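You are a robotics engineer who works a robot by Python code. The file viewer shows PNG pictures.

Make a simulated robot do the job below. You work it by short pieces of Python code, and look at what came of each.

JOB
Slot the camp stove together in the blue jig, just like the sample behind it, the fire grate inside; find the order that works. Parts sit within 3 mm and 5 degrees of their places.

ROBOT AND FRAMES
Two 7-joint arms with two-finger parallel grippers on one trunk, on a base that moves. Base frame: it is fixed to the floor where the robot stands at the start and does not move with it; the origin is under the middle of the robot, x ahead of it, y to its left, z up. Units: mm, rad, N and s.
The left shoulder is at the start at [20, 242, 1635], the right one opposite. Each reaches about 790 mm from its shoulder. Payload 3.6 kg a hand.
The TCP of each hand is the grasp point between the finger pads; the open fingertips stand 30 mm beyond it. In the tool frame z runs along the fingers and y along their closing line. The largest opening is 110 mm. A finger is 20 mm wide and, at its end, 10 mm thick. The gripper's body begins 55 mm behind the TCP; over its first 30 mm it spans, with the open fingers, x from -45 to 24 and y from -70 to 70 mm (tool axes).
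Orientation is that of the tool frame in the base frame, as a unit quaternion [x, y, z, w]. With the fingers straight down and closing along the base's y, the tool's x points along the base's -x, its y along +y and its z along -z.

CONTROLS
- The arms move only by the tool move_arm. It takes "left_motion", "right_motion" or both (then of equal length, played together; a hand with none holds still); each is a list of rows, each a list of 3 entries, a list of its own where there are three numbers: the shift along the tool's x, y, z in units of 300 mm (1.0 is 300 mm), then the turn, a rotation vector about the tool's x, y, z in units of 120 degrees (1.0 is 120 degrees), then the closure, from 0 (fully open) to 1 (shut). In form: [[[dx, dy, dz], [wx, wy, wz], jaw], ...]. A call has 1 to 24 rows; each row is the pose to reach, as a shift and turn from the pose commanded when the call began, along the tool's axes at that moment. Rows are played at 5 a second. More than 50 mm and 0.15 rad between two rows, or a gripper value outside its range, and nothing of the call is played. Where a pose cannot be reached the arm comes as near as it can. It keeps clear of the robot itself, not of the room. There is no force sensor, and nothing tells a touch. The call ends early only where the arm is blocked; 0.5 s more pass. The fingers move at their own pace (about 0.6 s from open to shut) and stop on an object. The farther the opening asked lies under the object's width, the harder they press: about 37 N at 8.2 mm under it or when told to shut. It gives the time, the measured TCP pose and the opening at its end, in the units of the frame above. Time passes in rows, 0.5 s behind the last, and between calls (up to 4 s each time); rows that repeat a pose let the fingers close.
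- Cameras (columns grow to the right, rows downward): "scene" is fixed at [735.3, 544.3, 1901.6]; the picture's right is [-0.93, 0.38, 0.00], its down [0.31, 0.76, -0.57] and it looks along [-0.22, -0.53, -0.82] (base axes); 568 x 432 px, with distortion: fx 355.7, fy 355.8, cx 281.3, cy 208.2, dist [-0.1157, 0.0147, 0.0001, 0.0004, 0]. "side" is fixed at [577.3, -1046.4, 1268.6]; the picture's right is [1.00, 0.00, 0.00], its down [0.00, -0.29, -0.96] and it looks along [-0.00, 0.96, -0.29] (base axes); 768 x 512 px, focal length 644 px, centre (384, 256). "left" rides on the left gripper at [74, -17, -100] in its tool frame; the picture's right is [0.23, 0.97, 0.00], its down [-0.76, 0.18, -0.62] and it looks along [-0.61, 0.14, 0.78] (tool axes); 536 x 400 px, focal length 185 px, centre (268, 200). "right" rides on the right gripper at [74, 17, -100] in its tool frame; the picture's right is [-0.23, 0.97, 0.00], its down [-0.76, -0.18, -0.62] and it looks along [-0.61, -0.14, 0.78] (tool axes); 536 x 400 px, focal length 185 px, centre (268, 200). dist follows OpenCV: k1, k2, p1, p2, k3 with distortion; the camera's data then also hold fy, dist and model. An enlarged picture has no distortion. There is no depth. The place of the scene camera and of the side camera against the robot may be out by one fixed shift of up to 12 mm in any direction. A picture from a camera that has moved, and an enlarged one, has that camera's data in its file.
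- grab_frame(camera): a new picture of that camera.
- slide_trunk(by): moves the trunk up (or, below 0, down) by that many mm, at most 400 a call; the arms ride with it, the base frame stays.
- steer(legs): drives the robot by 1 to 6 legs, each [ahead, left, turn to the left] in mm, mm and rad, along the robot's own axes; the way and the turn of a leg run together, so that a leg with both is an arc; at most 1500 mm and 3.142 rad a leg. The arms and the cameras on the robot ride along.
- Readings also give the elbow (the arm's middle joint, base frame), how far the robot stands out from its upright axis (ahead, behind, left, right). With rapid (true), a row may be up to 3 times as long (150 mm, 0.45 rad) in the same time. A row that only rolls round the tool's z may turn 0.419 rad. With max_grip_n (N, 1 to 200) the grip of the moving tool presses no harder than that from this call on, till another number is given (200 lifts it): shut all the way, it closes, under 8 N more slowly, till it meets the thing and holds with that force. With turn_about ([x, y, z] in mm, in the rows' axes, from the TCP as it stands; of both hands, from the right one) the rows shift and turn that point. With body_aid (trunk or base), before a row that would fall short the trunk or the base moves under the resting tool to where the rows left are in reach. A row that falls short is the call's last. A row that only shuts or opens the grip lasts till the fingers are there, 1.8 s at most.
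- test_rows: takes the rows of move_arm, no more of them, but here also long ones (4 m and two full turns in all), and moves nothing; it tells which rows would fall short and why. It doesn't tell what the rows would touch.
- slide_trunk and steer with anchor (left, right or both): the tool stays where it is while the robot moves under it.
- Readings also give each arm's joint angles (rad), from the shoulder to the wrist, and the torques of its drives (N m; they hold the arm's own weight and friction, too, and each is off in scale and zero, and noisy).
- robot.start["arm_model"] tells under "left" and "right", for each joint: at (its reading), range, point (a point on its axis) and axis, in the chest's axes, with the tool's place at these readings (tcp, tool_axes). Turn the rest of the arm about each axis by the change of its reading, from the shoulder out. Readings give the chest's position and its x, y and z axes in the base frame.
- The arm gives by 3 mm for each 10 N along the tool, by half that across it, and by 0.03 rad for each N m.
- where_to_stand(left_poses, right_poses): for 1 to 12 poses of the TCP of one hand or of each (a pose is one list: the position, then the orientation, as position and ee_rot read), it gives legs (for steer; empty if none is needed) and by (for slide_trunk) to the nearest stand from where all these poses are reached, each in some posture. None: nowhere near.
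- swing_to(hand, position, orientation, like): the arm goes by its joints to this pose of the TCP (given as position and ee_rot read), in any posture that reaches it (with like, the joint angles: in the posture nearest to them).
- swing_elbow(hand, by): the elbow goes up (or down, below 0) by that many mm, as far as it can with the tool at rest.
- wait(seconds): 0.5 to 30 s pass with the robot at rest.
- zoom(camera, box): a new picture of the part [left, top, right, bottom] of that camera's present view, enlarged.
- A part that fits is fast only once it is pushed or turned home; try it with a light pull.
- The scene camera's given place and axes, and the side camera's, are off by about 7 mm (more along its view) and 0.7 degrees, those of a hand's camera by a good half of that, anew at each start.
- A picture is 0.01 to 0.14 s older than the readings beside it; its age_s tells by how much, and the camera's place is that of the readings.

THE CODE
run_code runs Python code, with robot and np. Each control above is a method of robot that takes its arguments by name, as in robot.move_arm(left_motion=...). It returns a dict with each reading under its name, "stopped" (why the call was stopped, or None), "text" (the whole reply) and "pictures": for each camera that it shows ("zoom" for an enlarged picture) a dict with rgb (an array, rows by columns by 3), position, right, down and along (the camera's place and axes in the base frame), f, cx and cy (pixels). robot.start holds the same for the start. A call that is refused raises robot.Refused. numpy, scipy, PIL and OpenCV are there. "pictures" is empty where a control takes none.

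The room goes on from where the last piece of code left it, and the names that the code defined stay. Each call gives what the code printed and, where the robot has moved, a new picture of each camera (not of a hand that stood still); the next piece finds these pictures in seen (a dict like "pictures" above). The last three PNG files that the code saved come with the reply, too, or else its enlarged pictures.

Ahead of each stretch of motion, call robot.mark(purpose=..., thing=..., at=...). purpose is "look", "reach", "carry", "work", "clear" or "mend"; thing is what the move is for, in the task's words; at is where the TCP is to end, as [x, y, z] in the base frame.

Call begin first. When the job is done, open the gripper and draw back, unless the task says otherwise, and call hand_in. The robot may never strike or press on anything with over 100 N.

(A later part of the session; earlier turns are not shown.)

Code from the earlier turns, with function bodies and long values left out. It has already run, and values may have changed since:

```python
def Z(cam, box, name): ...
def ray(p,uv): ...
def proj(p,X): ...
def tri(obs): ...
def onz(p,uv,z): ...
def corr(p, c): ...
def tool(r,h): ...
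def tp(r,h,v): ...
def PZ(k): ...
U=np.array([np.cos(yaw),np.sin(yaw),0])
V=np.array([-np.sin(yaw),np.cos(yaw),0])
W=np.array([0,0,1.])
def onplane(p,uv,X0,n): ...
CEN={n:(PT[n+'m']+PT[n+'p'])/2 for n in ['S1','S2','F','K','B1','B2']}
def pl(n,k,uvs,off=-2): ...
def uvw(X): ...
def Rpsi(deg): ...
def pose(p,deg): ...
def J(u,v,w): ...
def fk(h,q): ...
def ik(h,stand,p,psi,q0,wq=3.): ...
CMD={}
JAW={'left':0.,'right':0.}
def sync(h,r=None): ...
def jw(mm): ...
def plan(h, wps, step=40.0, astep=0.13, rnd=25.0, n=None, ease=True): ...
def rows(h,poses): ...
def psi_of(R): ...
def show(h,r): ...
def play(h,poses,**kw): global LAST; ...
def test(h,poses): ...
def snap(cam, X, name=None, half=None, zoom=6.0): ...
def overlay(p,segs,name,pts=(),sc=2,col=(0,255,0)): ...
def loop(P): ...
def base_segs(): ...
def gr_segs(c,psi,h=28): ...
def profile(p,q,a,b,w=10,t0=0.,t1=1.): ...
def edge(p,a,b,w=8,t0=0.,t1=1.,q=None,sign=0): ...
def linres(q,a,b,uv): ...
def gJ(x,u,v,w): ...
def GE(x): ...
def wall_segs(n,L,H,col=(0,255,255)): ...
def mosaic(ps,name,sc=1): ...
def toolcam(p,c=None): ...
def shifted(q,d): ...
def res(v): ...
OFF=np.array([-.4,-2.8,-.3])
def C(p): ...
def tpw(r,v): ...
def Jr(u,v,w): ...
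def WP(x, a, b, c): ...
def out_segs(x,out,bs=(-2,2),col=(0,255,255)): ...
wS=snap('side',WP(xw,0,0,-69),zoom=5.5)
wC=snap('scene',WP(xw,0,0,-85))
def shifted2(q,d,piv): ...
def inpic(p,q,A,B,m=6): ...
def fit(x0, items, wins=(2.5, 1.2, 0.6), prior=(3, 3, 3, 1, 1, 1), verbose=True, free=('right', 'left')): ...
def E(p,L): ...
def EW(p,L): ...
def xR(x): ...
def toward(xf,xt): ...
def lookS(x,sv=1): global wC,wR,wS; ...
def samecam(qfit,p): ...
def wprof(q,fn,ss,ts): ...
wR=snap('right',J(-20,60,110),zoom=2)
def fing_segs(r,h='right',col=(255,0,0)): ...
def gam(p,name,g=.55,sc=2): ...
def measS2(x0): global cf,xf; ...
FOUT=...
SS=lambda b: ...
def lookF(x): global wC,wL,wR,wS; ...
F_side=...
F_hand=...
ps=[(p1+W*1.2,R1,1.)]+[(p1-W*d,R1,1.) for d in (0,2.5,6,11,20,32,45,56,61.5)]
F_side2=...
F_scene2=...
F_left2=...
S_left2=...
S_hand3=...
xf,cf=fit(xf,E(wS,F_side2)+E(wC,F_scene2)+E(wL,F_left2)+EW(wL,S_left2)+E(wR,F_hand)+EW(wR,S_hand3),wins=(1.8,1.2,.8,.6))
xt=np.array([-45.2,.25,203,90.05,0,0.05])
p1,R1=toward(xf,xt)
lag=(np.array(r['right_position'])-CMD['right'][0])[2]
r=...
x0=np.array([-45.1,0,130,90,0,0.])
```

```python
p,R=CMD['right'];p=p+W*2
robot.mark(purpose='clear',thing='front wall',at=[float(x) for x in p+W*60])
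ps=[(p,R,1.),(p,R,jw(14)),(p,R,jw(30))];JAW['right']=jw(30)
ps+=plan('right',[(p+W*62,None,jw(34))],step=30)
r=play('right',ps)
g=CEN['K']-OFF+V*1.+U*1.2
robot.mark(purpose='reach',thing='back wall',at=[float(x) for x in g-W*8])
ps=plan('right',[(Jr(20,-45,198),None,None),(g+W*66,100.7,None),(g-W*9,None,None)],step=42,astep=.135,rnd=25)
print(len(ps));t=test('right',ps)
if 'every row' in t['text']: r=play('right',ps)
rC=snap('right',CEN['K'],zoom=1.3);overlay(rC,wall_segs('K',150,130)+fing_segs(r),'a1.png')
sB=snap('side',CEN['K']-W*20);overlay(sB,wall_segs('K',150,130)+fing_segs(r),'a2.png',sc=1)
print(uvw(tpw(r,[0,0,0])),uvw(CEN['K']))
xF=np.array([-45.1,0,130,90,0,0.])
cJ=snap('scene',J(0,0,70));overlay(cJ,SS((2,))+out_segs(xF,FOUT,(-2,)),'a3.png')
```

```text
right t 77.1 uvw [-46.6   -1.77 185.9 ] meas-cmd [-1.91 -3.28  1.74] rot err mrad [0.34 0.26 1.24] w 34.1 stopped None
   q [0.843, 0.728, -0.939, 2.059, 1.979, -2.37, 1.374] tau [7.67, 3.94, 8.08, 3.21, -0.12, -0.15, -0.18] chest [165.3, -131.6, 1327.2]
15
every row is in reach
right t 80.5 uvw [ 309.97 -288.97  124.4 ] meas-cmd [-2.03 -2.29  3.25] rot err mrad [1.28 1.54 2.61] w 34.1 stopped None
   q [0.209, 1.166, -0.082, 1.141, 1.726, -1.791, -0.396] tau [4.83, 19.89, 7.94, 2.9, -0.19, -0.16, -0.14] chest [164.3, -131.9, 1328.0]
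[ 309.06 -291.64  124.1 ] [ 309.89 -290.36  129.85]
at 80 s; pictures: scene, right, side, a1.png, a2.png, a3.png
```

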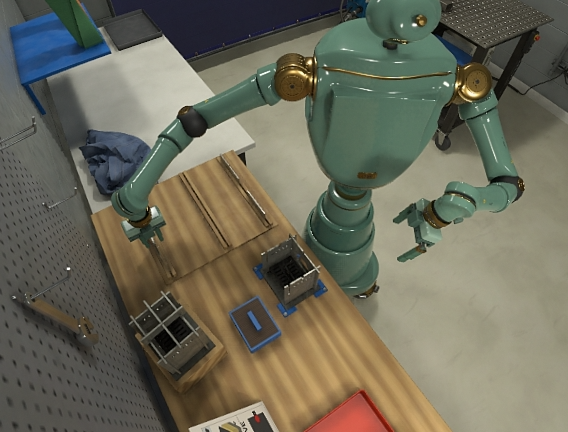

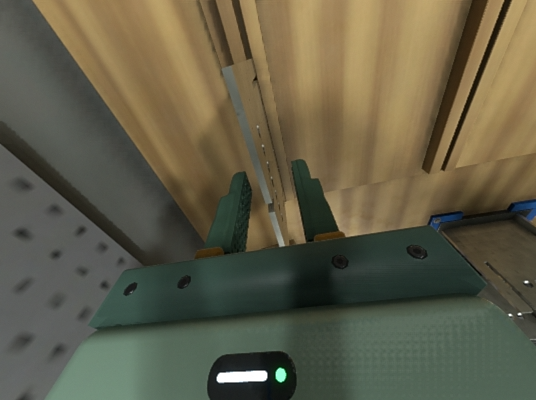

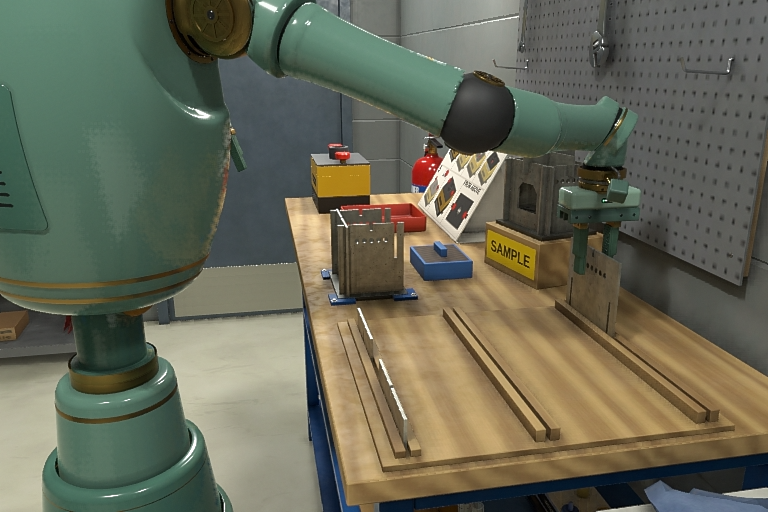

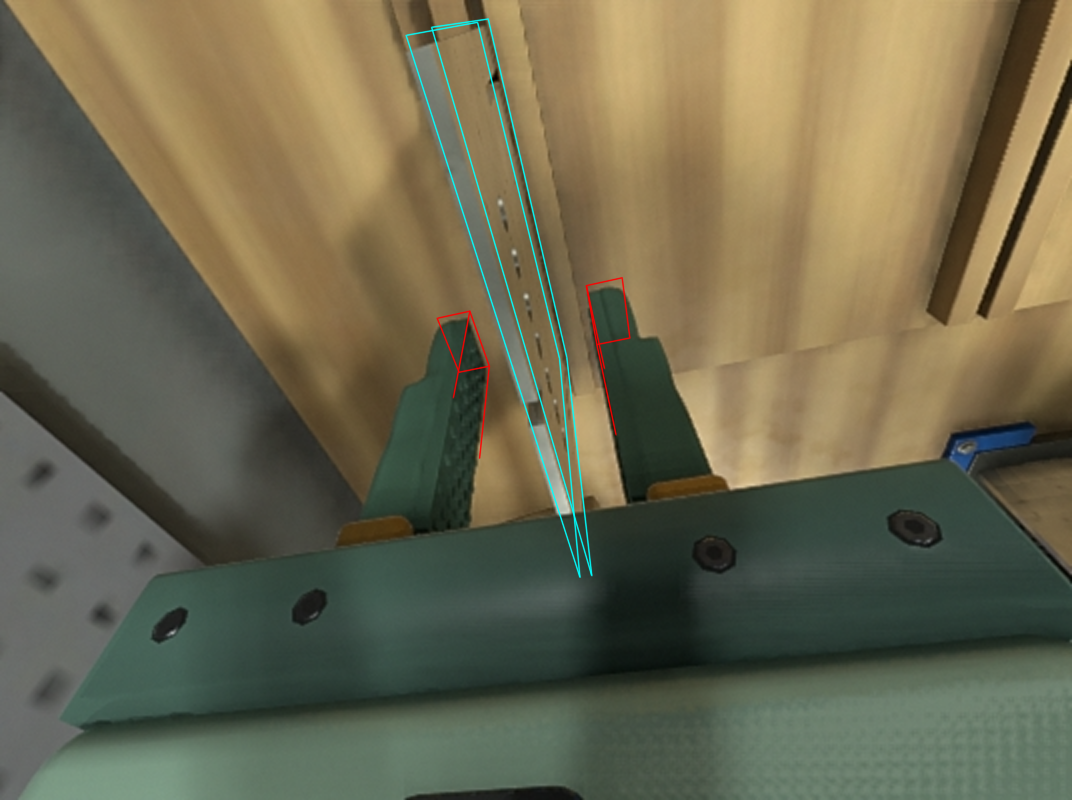

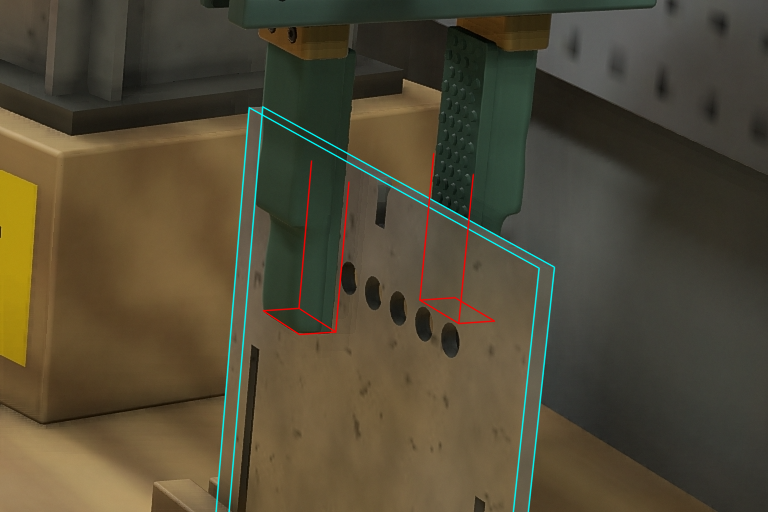

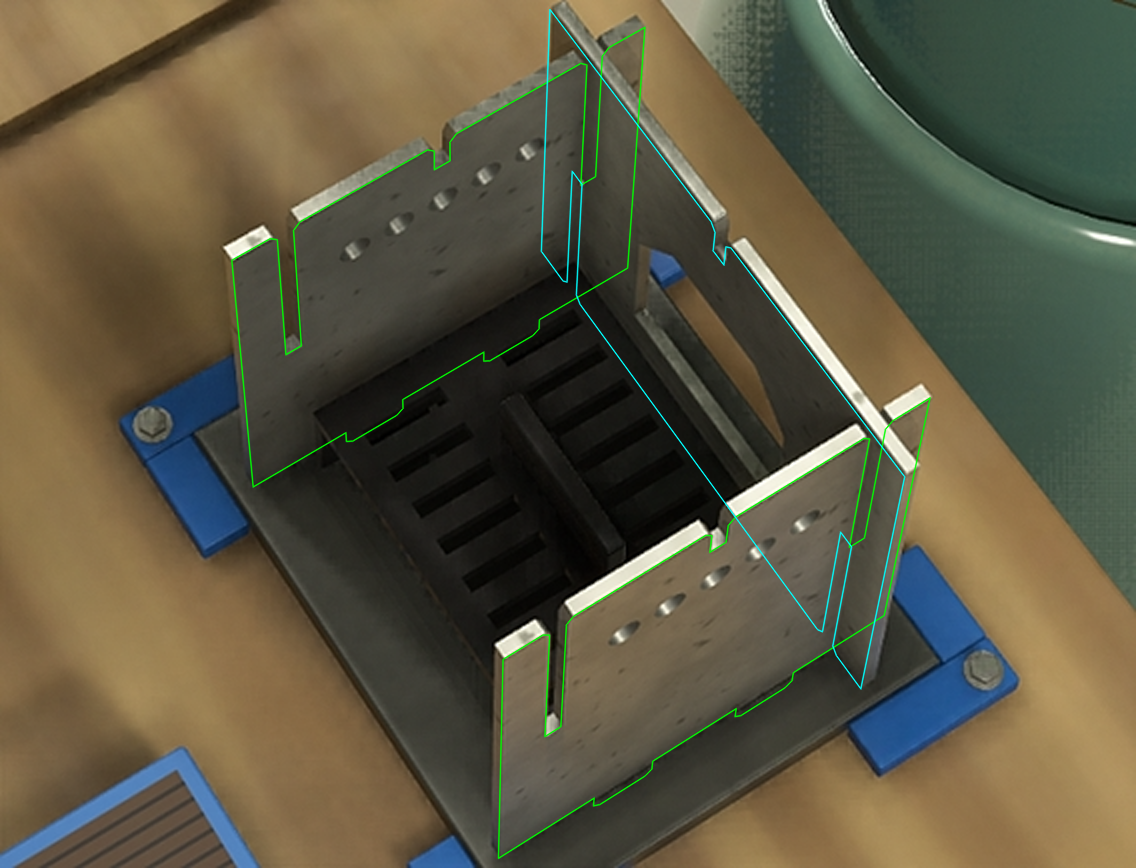

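```python
r=play('right',[(CMD['right'][0]+U*.6,CMD['right'][1],1.)])
assert 3<r['right_width']<5
robot.mark(purpose='carry',thing='back wall',at=[float(x) for x in Jr(45,0,123)])
p0=CMD['right'][0]
ps=plan('right',[(p0+W*55,None,None),(Jr(175,-165,272),None,None),(Jr(45.5,-.5,279),None,None),(Jr(45.5,-.5,258.5),None,None)],step=38,astep=.125,rnd=18)
print(len(ps),[uvw(x[0]+OFF).round().tolist() for x in ps]);t=test('right',ps)
if 'every row' in t['text']:
    r=play('right',ps)
    xw=np.r_[uvw(tpw(r,[-1,0,-6])),90,0,0];print(xw)
    lookF(xw)
    overlay(wS,out_segs(xw,FOUT,(2,))+SS((-2,)),'a1.png');overlay(wC,out_segs(xw,FOUT,(-2,))+SS((2,)),'a2.png');overlay(wL,out_segs(xw,FOUT,(2,))+SS((2,)),'a3.png')
```

```text
right t 81.0 uvw [ 310.89 -288.43  123.3 ] meas-cmd [-1.72 -1.75  2.15] rot err mrad [-1.8   4.09 -0.2 ] w 3.9 stopped None
   q [0.223, 1.161, -0.089, 1.133, 1.724, -1.796, -0.401] tau [6.07, 19.47, 8.03, 3.03, 0.05, -0.02, -0.09] chest [164.4, -132.2, 1327.9]
15 [[312.0, -289.0, 133.0], [311.0, -289.0, 166.0], [294.0, -273.0, 188.0], [270.0, -251.0, 205.0], [246.0, -229.0, 222.0], [222.0, -208.0, 239.0], [198.0, -186.0, 256.0], [174.0, -163.0, 270.0], [151.0, -135.0, 273.0], [129.0, -106.0, 274.0], [106.0, -78.0, 276.0], [84.0, -49.0, 277.0], [61.0, -20.0, 278.0], [46.0, -1.0, 270.0], [45.0, -1.0, 258.0]]
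every row is in reach
right t 84.5 uvw [ 42.43   0.85 259.7 ] meas-cmd [-3.98 -1.33  0.9 ] rot err mrad [-0.26  2.82  2.61] w 3.9 stopped None
   q [1.056, 0.86, -0.888, 1.899, 2.227, -2.435, 1.21] tau [10.55, 6.14, 10.82, 2.87, -0.19, -0.11, -0.17] chest [164.8, -131.5, 1327.6]
[ 41.52  -0.81 265.39  90.     0.     0.  ]
at 84 s; pictures: scene, right, side, a1.png, a2.png, a3.png
```

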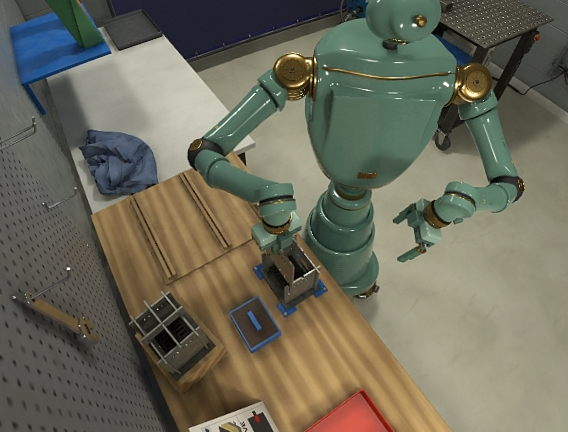

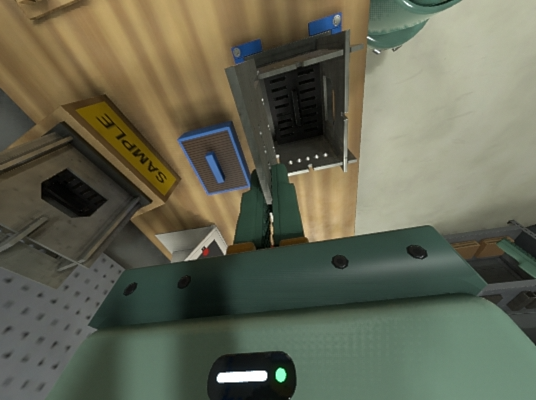

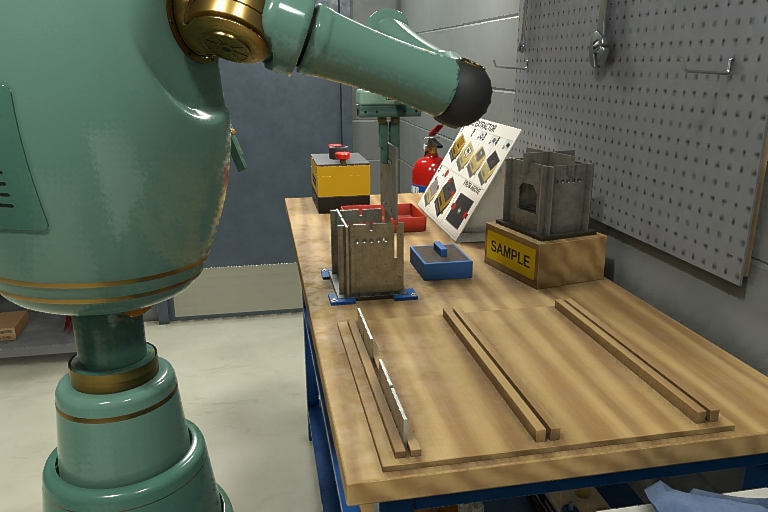

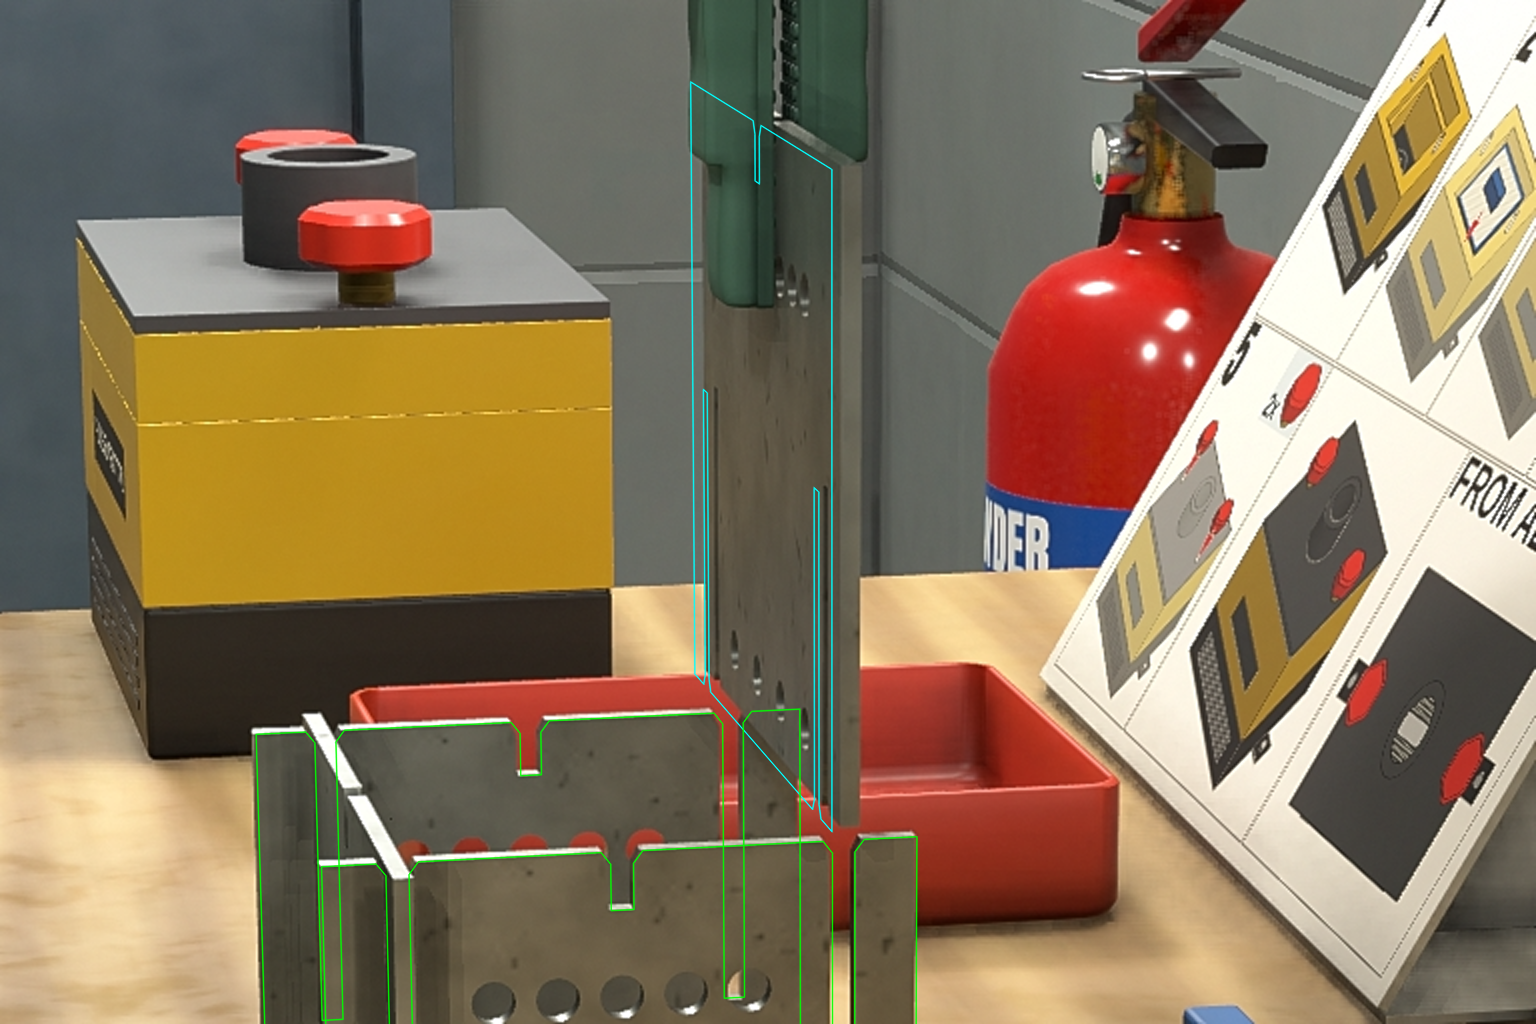

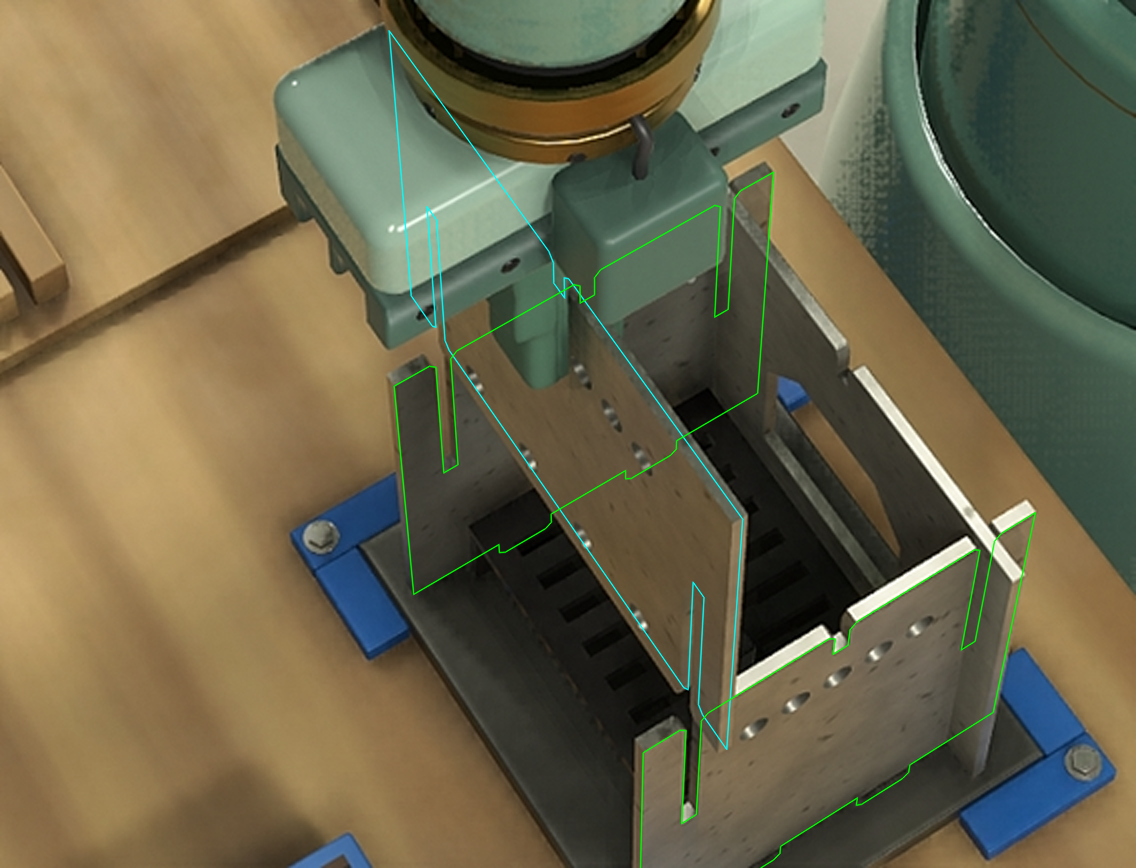

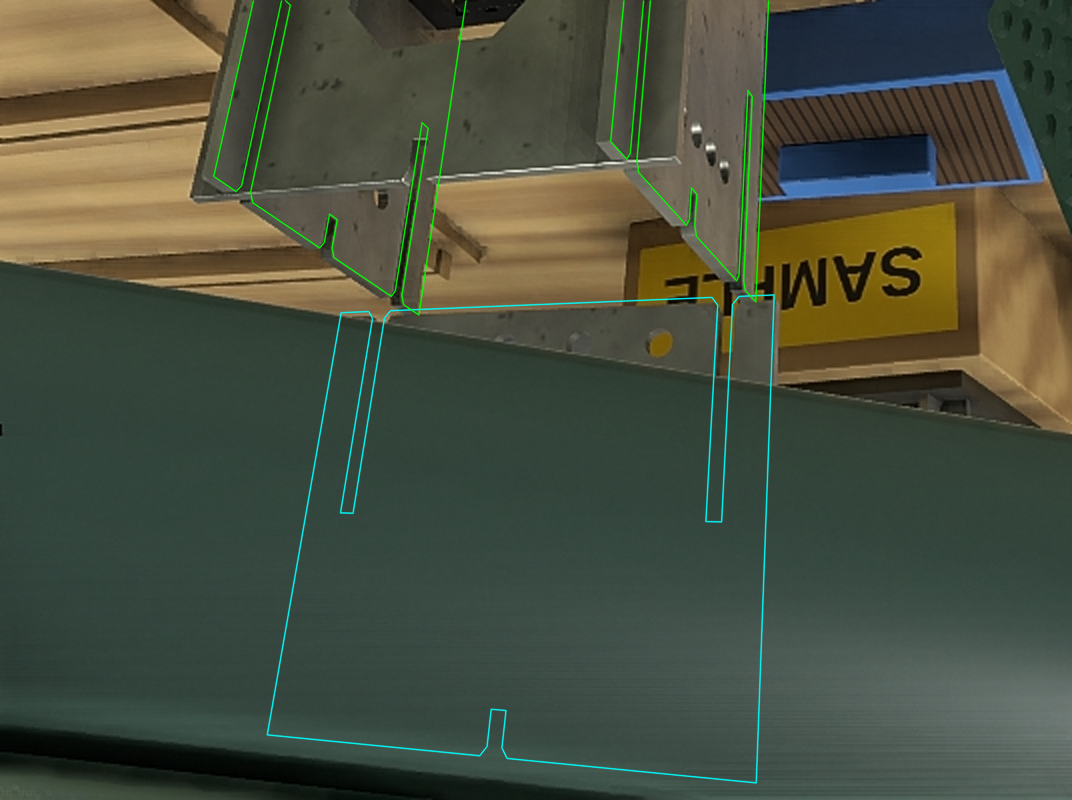

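```python
K_side=F_side+[((-75,-1.5,-130),(-75,1.5,-130))]
K_scene=[((75,2,-5),(75,2,-60)),((75,2,-60),(75,2,-105)),((75,-2,-5),(75,-2,-120)),((30,2,0),(72,2,0)),((-50,-2,-130),(-15,-2,-130)),((-10,-2,-130),(20,-2,-130)),((25,-2,-130),(52,-2,-130)),((57.7,-2,-90),(57.7,-2,-122))]
K_left=[((-20,2,-130),(15,2,-130)),((20,2,-130),(50,2,-130)),((75,-2,-127),(75,-2,-105)),((66,2,-130),(73,2,-130))]
SK_left=[((60,62,75),(60,62,122)),((8,58,130),(38,58,130)),((-38,58,130),(-8,58,130)),((8,-61.9,130),(38,-61.9,130)),((-36,-61.9,130),(-8,-61.9,130)),((59.8,-57.9,100),(59.8,-57.9,125)),((-47.1,-75,80),(-47.1,-75,125))]
SK_hand=[((-38,-57.9,130),(-8,-57.9,130)),((8,-57.9,130),(38,-57.9,130)),((-43.1,-50,130),(-43.1,-10,130)),((-47.1,-50,130),(-47.1,-10,130)),((-47.1,10,130),(-47.1,50,130)),((-30,-80,0),(35,-80,0)),((-38,62,130),(-8,62,130))]
x0=xw+[2.1,0,1,0,0,0]
xf,cf=fit(x0,E(wS,K_side)+E(wC,K_scene)+E(wL,K_left)+EW(wL,SK_left),wins=(1.5,.9,.6))
print('feet',uvw(WP(xf,-60,0,-130)),uvw(WP(xf,60,0,-130)))
xf,cf=fit(xf,E(wS,K_side)+E(wC,K_scene)+E(wL,K_left)+EW(wL,SK_left)+E(wR,F_hand)+EW(wR,SK_hand),wins=(1.8,1.2,.8,.6))
print('feet',uvw(WP(xf,-60,0,-130)),uvw(WP(xf,60,0,-130)))
overlay(cf(wR),out_segs(xf,FOUT,(2,))+SS((-2,))+out_segs(xF,FOUT,(-2,),(0,255,0)),'a1.png');overlay(wC,out_segs(xf,FOUT,(-2,))+SS((2,)),'a2.png')
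```

```text
pose [ 43.67  -0.58 265.87  89.74  -0.02   0.13] sd [0.17 0.32 0.2  0.07 0.11 0.18] cam ['left'] [ 1.18 -0.26  0.41 -0.57  2.34  1.49]
   left [ 0.24 -0.16 -0.35  0.04  0.17  0.12 -0.04 -0.02 -0.07 -0.07  0.06]
   scene [ 0.05 -0.03  0.2  -0.09  0.08  0.14  0.14  0.07]
   side [-0.1  -0.04  0.24  0.08  0.2   0.06  0.15  0.15  0.5  -0.1  -0.07]
feet [ 43.44 -60.89 136.01] [ 43.99  59.11 135.73]
pose [ 43.66  -0.65 265.87  89.76  -0.02   0.15] sd [0.12 0.2  0.17 0.06 0.08 0.09] cam ['left', 'right'] [ 1.19 -0.23  0.52 -0.71  2.62  1.54  0.28  0.31  1.1   1.72 -0.82 -1.5 ]
   left [ 0.23 -0.15 -0.48  0.04  0.16  0.1  -0.05 -0.02 -0.06 -0.08  0.07]
   right [-0.02 -0.08  0.04  0.07  0.03 -0.2   0.01  0.35 -0.03 -0.02 -0.01 -0.07 -0.2   0.09 -0.05  0.03  0.31]
   scene [ 0.03 -0.06  0.18 -0.07  0.1   0.17  0.17  0.05]
   side [-0.07 -0.01  0.26  0.11  0.22  0.04  0.13  0.13  0.51 -0.08 -0.07]
feet [ 43.44 -61.   136.03] [ 43.95  59.   135.71]
at 84 s; pictures: a1.png, a2.png
```

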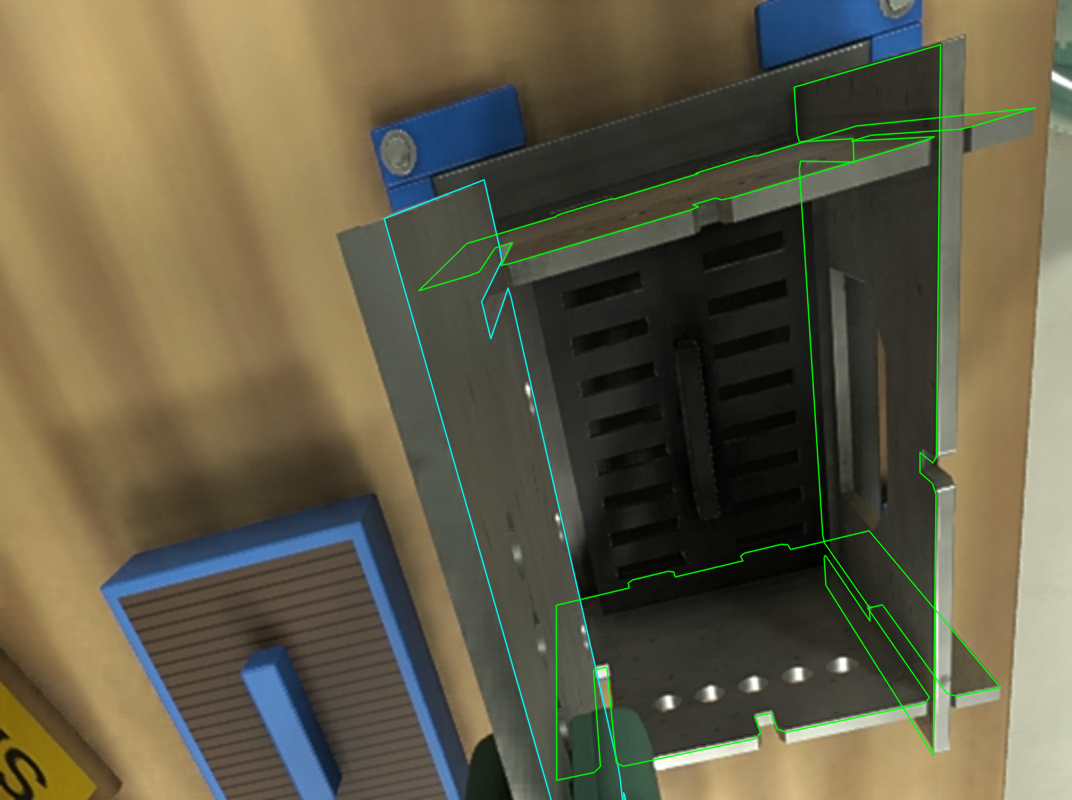

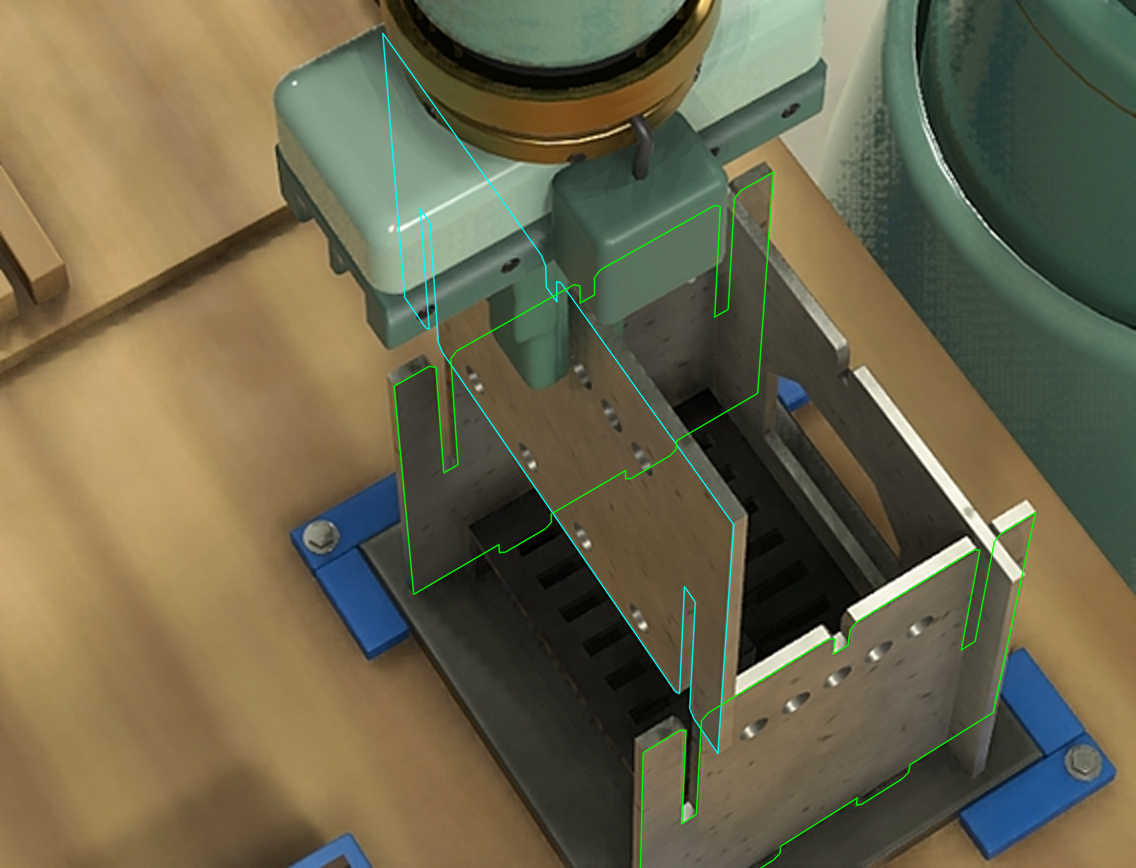

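```python
robot.mark(purpose='work',thing='back wall',at=[float(x) for x in Jr(45,0,124)])
xt=np.array([44.8,-.3,263.5,89.9,0,0.05])
p1,R1=toward(xf,xt)
ps=[(p1+W*1.2,R1,1.)]+[(p1-W*d,R1,1.) for d in (0,2.5,6,11,20,32,45,56,61.5)]
r=play('right',ps)
x0=np.array([44.9,0,202.5,90,0,0.]);lookF(x0)
K_scene2=[((75,2,-5),(75,2,-50)),((75,-2,-5),(75,-2,-60)),((75,-2,-65),(75,-2,-125)),((30,2,0),(72,2,0)),((30,-2,0),(72,-2,0)),((-45,-2,-130),(-10,-2,-130)),((-5,-2,-130),(25,-2,-130)),((66,-2,-130),(73,-2,-130))]
K_left2=[((75,-2,-60),(75,-2,-35)),((-75,2,-72),(-75,2,-60)),((57.7,-2,-66),(62.3,-2,-66))]
K_hand2=F_hand[:7]+[((-45,2,-130),(-20,2,-130)),((-20,2,-130),(20,2,-130))]
SK_hand2=[((-38,-57.9,130),(-8,-57.9,130)),((8,-57.9,130),(34,-57.9,130)),((-38,-61.9,130),(-8,-61.9,130)),((8,-61.9,130),(34,-61.9,130)),((-43.1,-50,130),(-43.1,-10,130)),((-47.1,-50,130),(-47.1,-10,130)),((-47.1,10,130),(-47.1,50,130)),((-30,-80,0),(30,-80,0)),((-38,62,130),(-8,62,130))]
xf,cf=fit(x0,E(wS,F_side2)+E(wC,K_scene2),wins=(1.5,.9,.6))
xf,cf=fit(xf,E(wS,F_side2)+E(wC,K_scene2)+E(wR,K_hand2)+EW(wR,SK_hand2),wins=(1.8,1.2,.8,.6))
print('feet',uvw(WP(xf,-60,0,-130)),uvw(WP(xf,60,0,-130)),'slot tops',uvw(WP(xf,-60,0,-65)),uvw(WP(xf,60,0,-65)))
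overlay(cf(wR),out_segs(xf,FOUT,(2,))+SS((-2,))+out_segs(xF,FOUT,(-2,),(0,255,0)),'a1.png');overlay(wC,out_segs(xf,FOUT,(-2,))+SS((2,)),'a2.png');overlay(wS,out_segs(xf,FOUT,(2,))+SS((-2,)),'a3.png',sc=1)
```

```text
right t 86.8 uvw [ 47.09   2.92 195.6 ] meas-cmd [-0.46  0.37  0.67] rot err mrad [1.27 6.13 5.13] w 3.9 stopped None
   q [0.841, 0.796, -0.784, 1.847, 1.981, -2.354, 1.056] tau [11.39, 6.03, 9.86, 4.09, 0.03, -0.28, -0.11] chest [165.5, -130.9, 1326.5]
pose [ 44.73  -3.67 204.25  90.56  -0.65  -0.71] sd [0.14 0.3  0.29 0.08 0.1  0.25] cam [] []
   scene [-0.15  0.07  0.03 -0.02  0.74 -0.02]
   side [-0.    0.03  0.02  0.16 -0.03 -0.02]
pose [ 44.65  -4.08 204.76  90.55  -0.75  -1.11] sd [0.12 0.23 0.24 0.07 0.1  0.16] cam ['right'] [ -1.74   0.21  -0.07  -0.73 -11.56   8.28]
   right [-0.03 -0.02  0.02  0.07 -0.04  0.03 -0.13  0.06 -0.  ]
   scene [-0.26 -0.04  0.11 -0.64  0.06  0.76 -0.03]
   side [ 0.03  0.01 -0.01  0.07  0.02 -0.18]
feet [ 46.91 -61.53  73.63] [45.76 58.44 75.95] slot tops [ 46.07 -62.8  138.61] [ 44.92  57.17 140.94]
at 87 s; pictures: scene, right, side, a1.png, a2.png, a3.png
```

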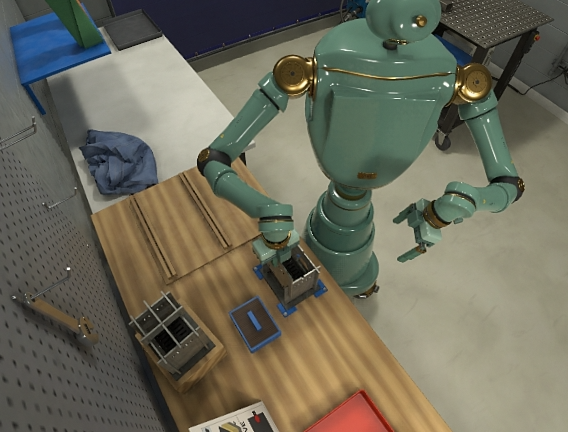

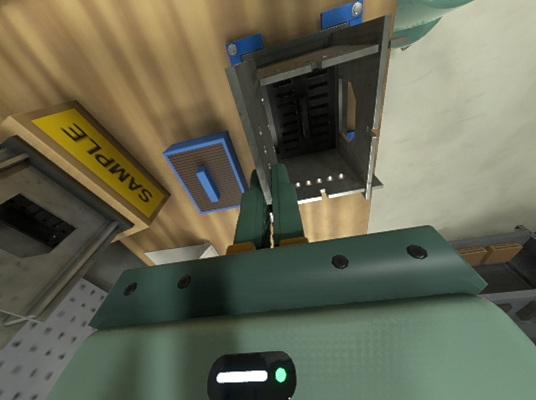

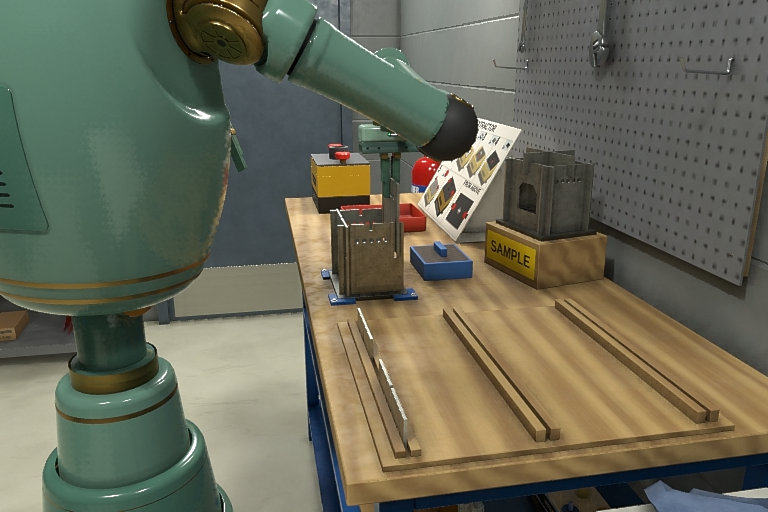

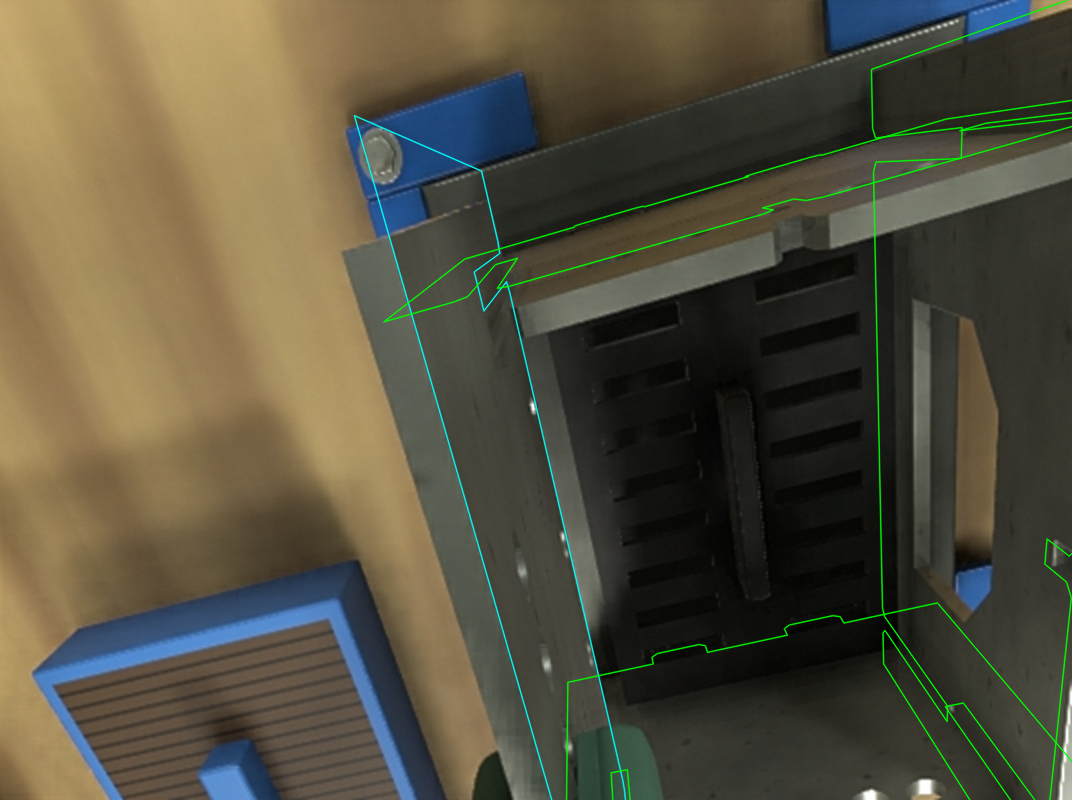

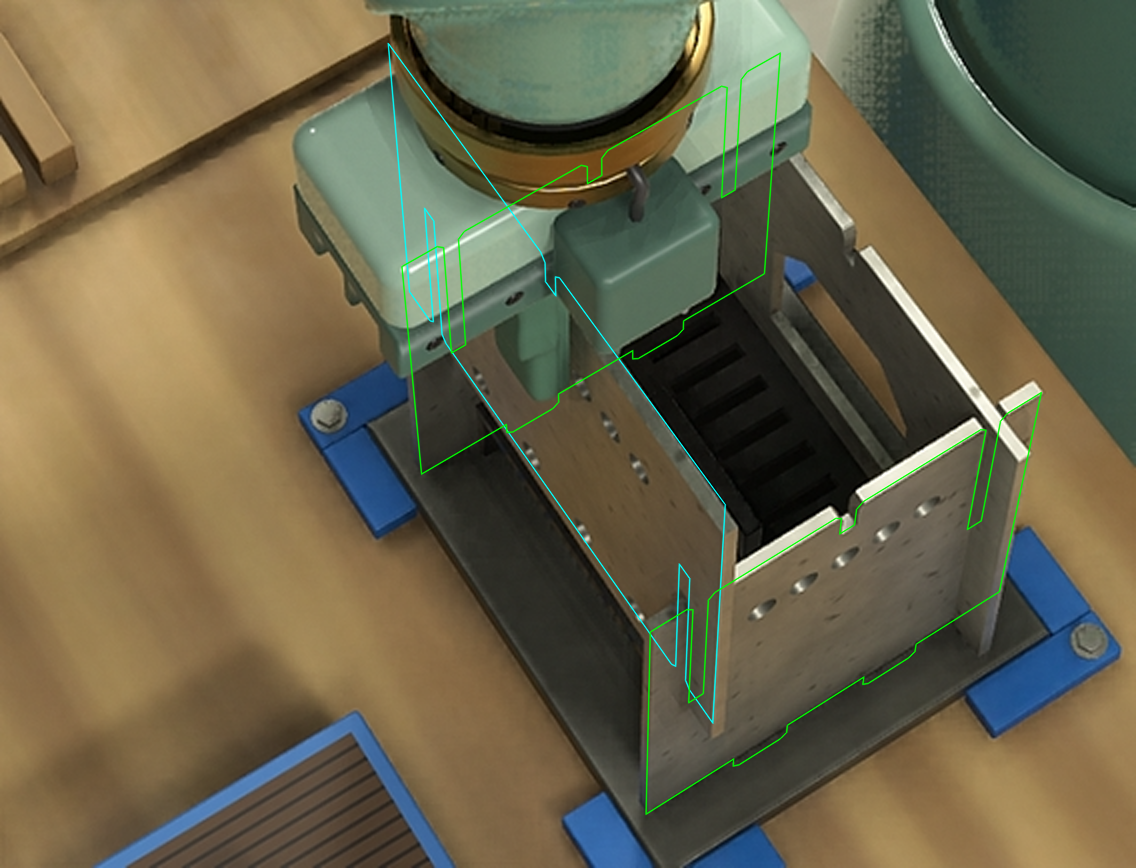

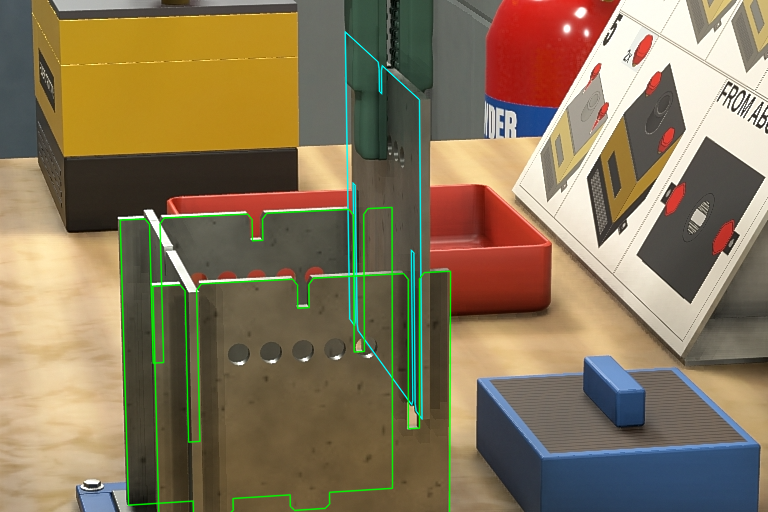

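```python
PTS=[(wC,(727/2,528/2),(75,-2,0)),(wC,(738/2,521/2),(75,2,0)),(wC,(712/2,738/2),(75,-2,-130)),(wS,(421.5,99),(-75,2,0)),(wS,(430.5,98.5),(-75,-2,0))]
x0=np.array([45.8,1,202.3,90,0,0.2])
print([proj(C(p),WP(x0,*a))[0]-uv for p,uv,a in PTS])
pri=(1.5,1.5,1.5,.4,.4,.4)
xf,cf=fit(x0,E(wS,F_side2)+E(wC,K_scene2),wins=(1.,.7,.5),prior=pri)
xf,cf=fit(xf,E(wS,F_side2)+E(wC,K_scene2)+E(wR,K_hand2)+EW(wR,SK_hand2),wins=(1.5,1.,.7,.5),prior=pri)
print('feet',uvw(WP(xf,-60,0,-130)),uvw(WP(xf,60,0,-130)),'slot tops',uvw(WP(xf,-60,0,-65)),uvw(WP(xf,60,0,-65)))
overlay(cf(wR),out_segs(xf,FOUT,(2,))+SS((-2,))+out_segs(xF,FOUT,(-2,),(0,255,0)),'a1.png');overlay(wC,out_segs(xf,FOUT,(-2,))+SS((2,)),'a2.png');overlay(wS,out_segs(xf,FOUT,(2,))+SS((-2,)),'a3.png')
```

```text
[array([1.64, 2.67]), array([3.31, 1.81]), array([ 2.14, -1.07]), array([-3.6 ,  0.17]), array([-2.55,  0.27])]
pose [ 47.01   0.98 202.3   89.74  -0.13   0.14] sd [0.12 0.25 0.21 0.06 0.09 0.18] cam [] []
   scene [-0.03  0.12 -0.01 -0.03  0.14  0.11  0.05 -0.12]
   side [ 0.07 -0.04  0.07  0.05  0.05 -0.02  0.  ]
pose [ 47.04   0.96 202.31  89.73  -0.11   0.13] sd [0.12 0.24 0.21 0.06 0.09 0.18] cam ['right'] [ 0.37  0.05 -0.    0.21 -2.24 -0.21]
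   right [ 0.01 -0.03  0.01  0.03 -0.06  0.01 -0.  ]
   scene [-0.03  0.1   0.   -0.05  0.11  0.14  0.08 -0.1 ]
   side [ 0.1  -0.06  0.07  0.05  0.04 -0.02  0.  ]
feet [ 47.   -59.32  72.44] [47.56 60.67 72.18] slot tops [ 46.88 -59.18 137.44] [ 47.44  60.82 137.18]
at 87 s; pictures: a1.png, a2.png, a3.png
```

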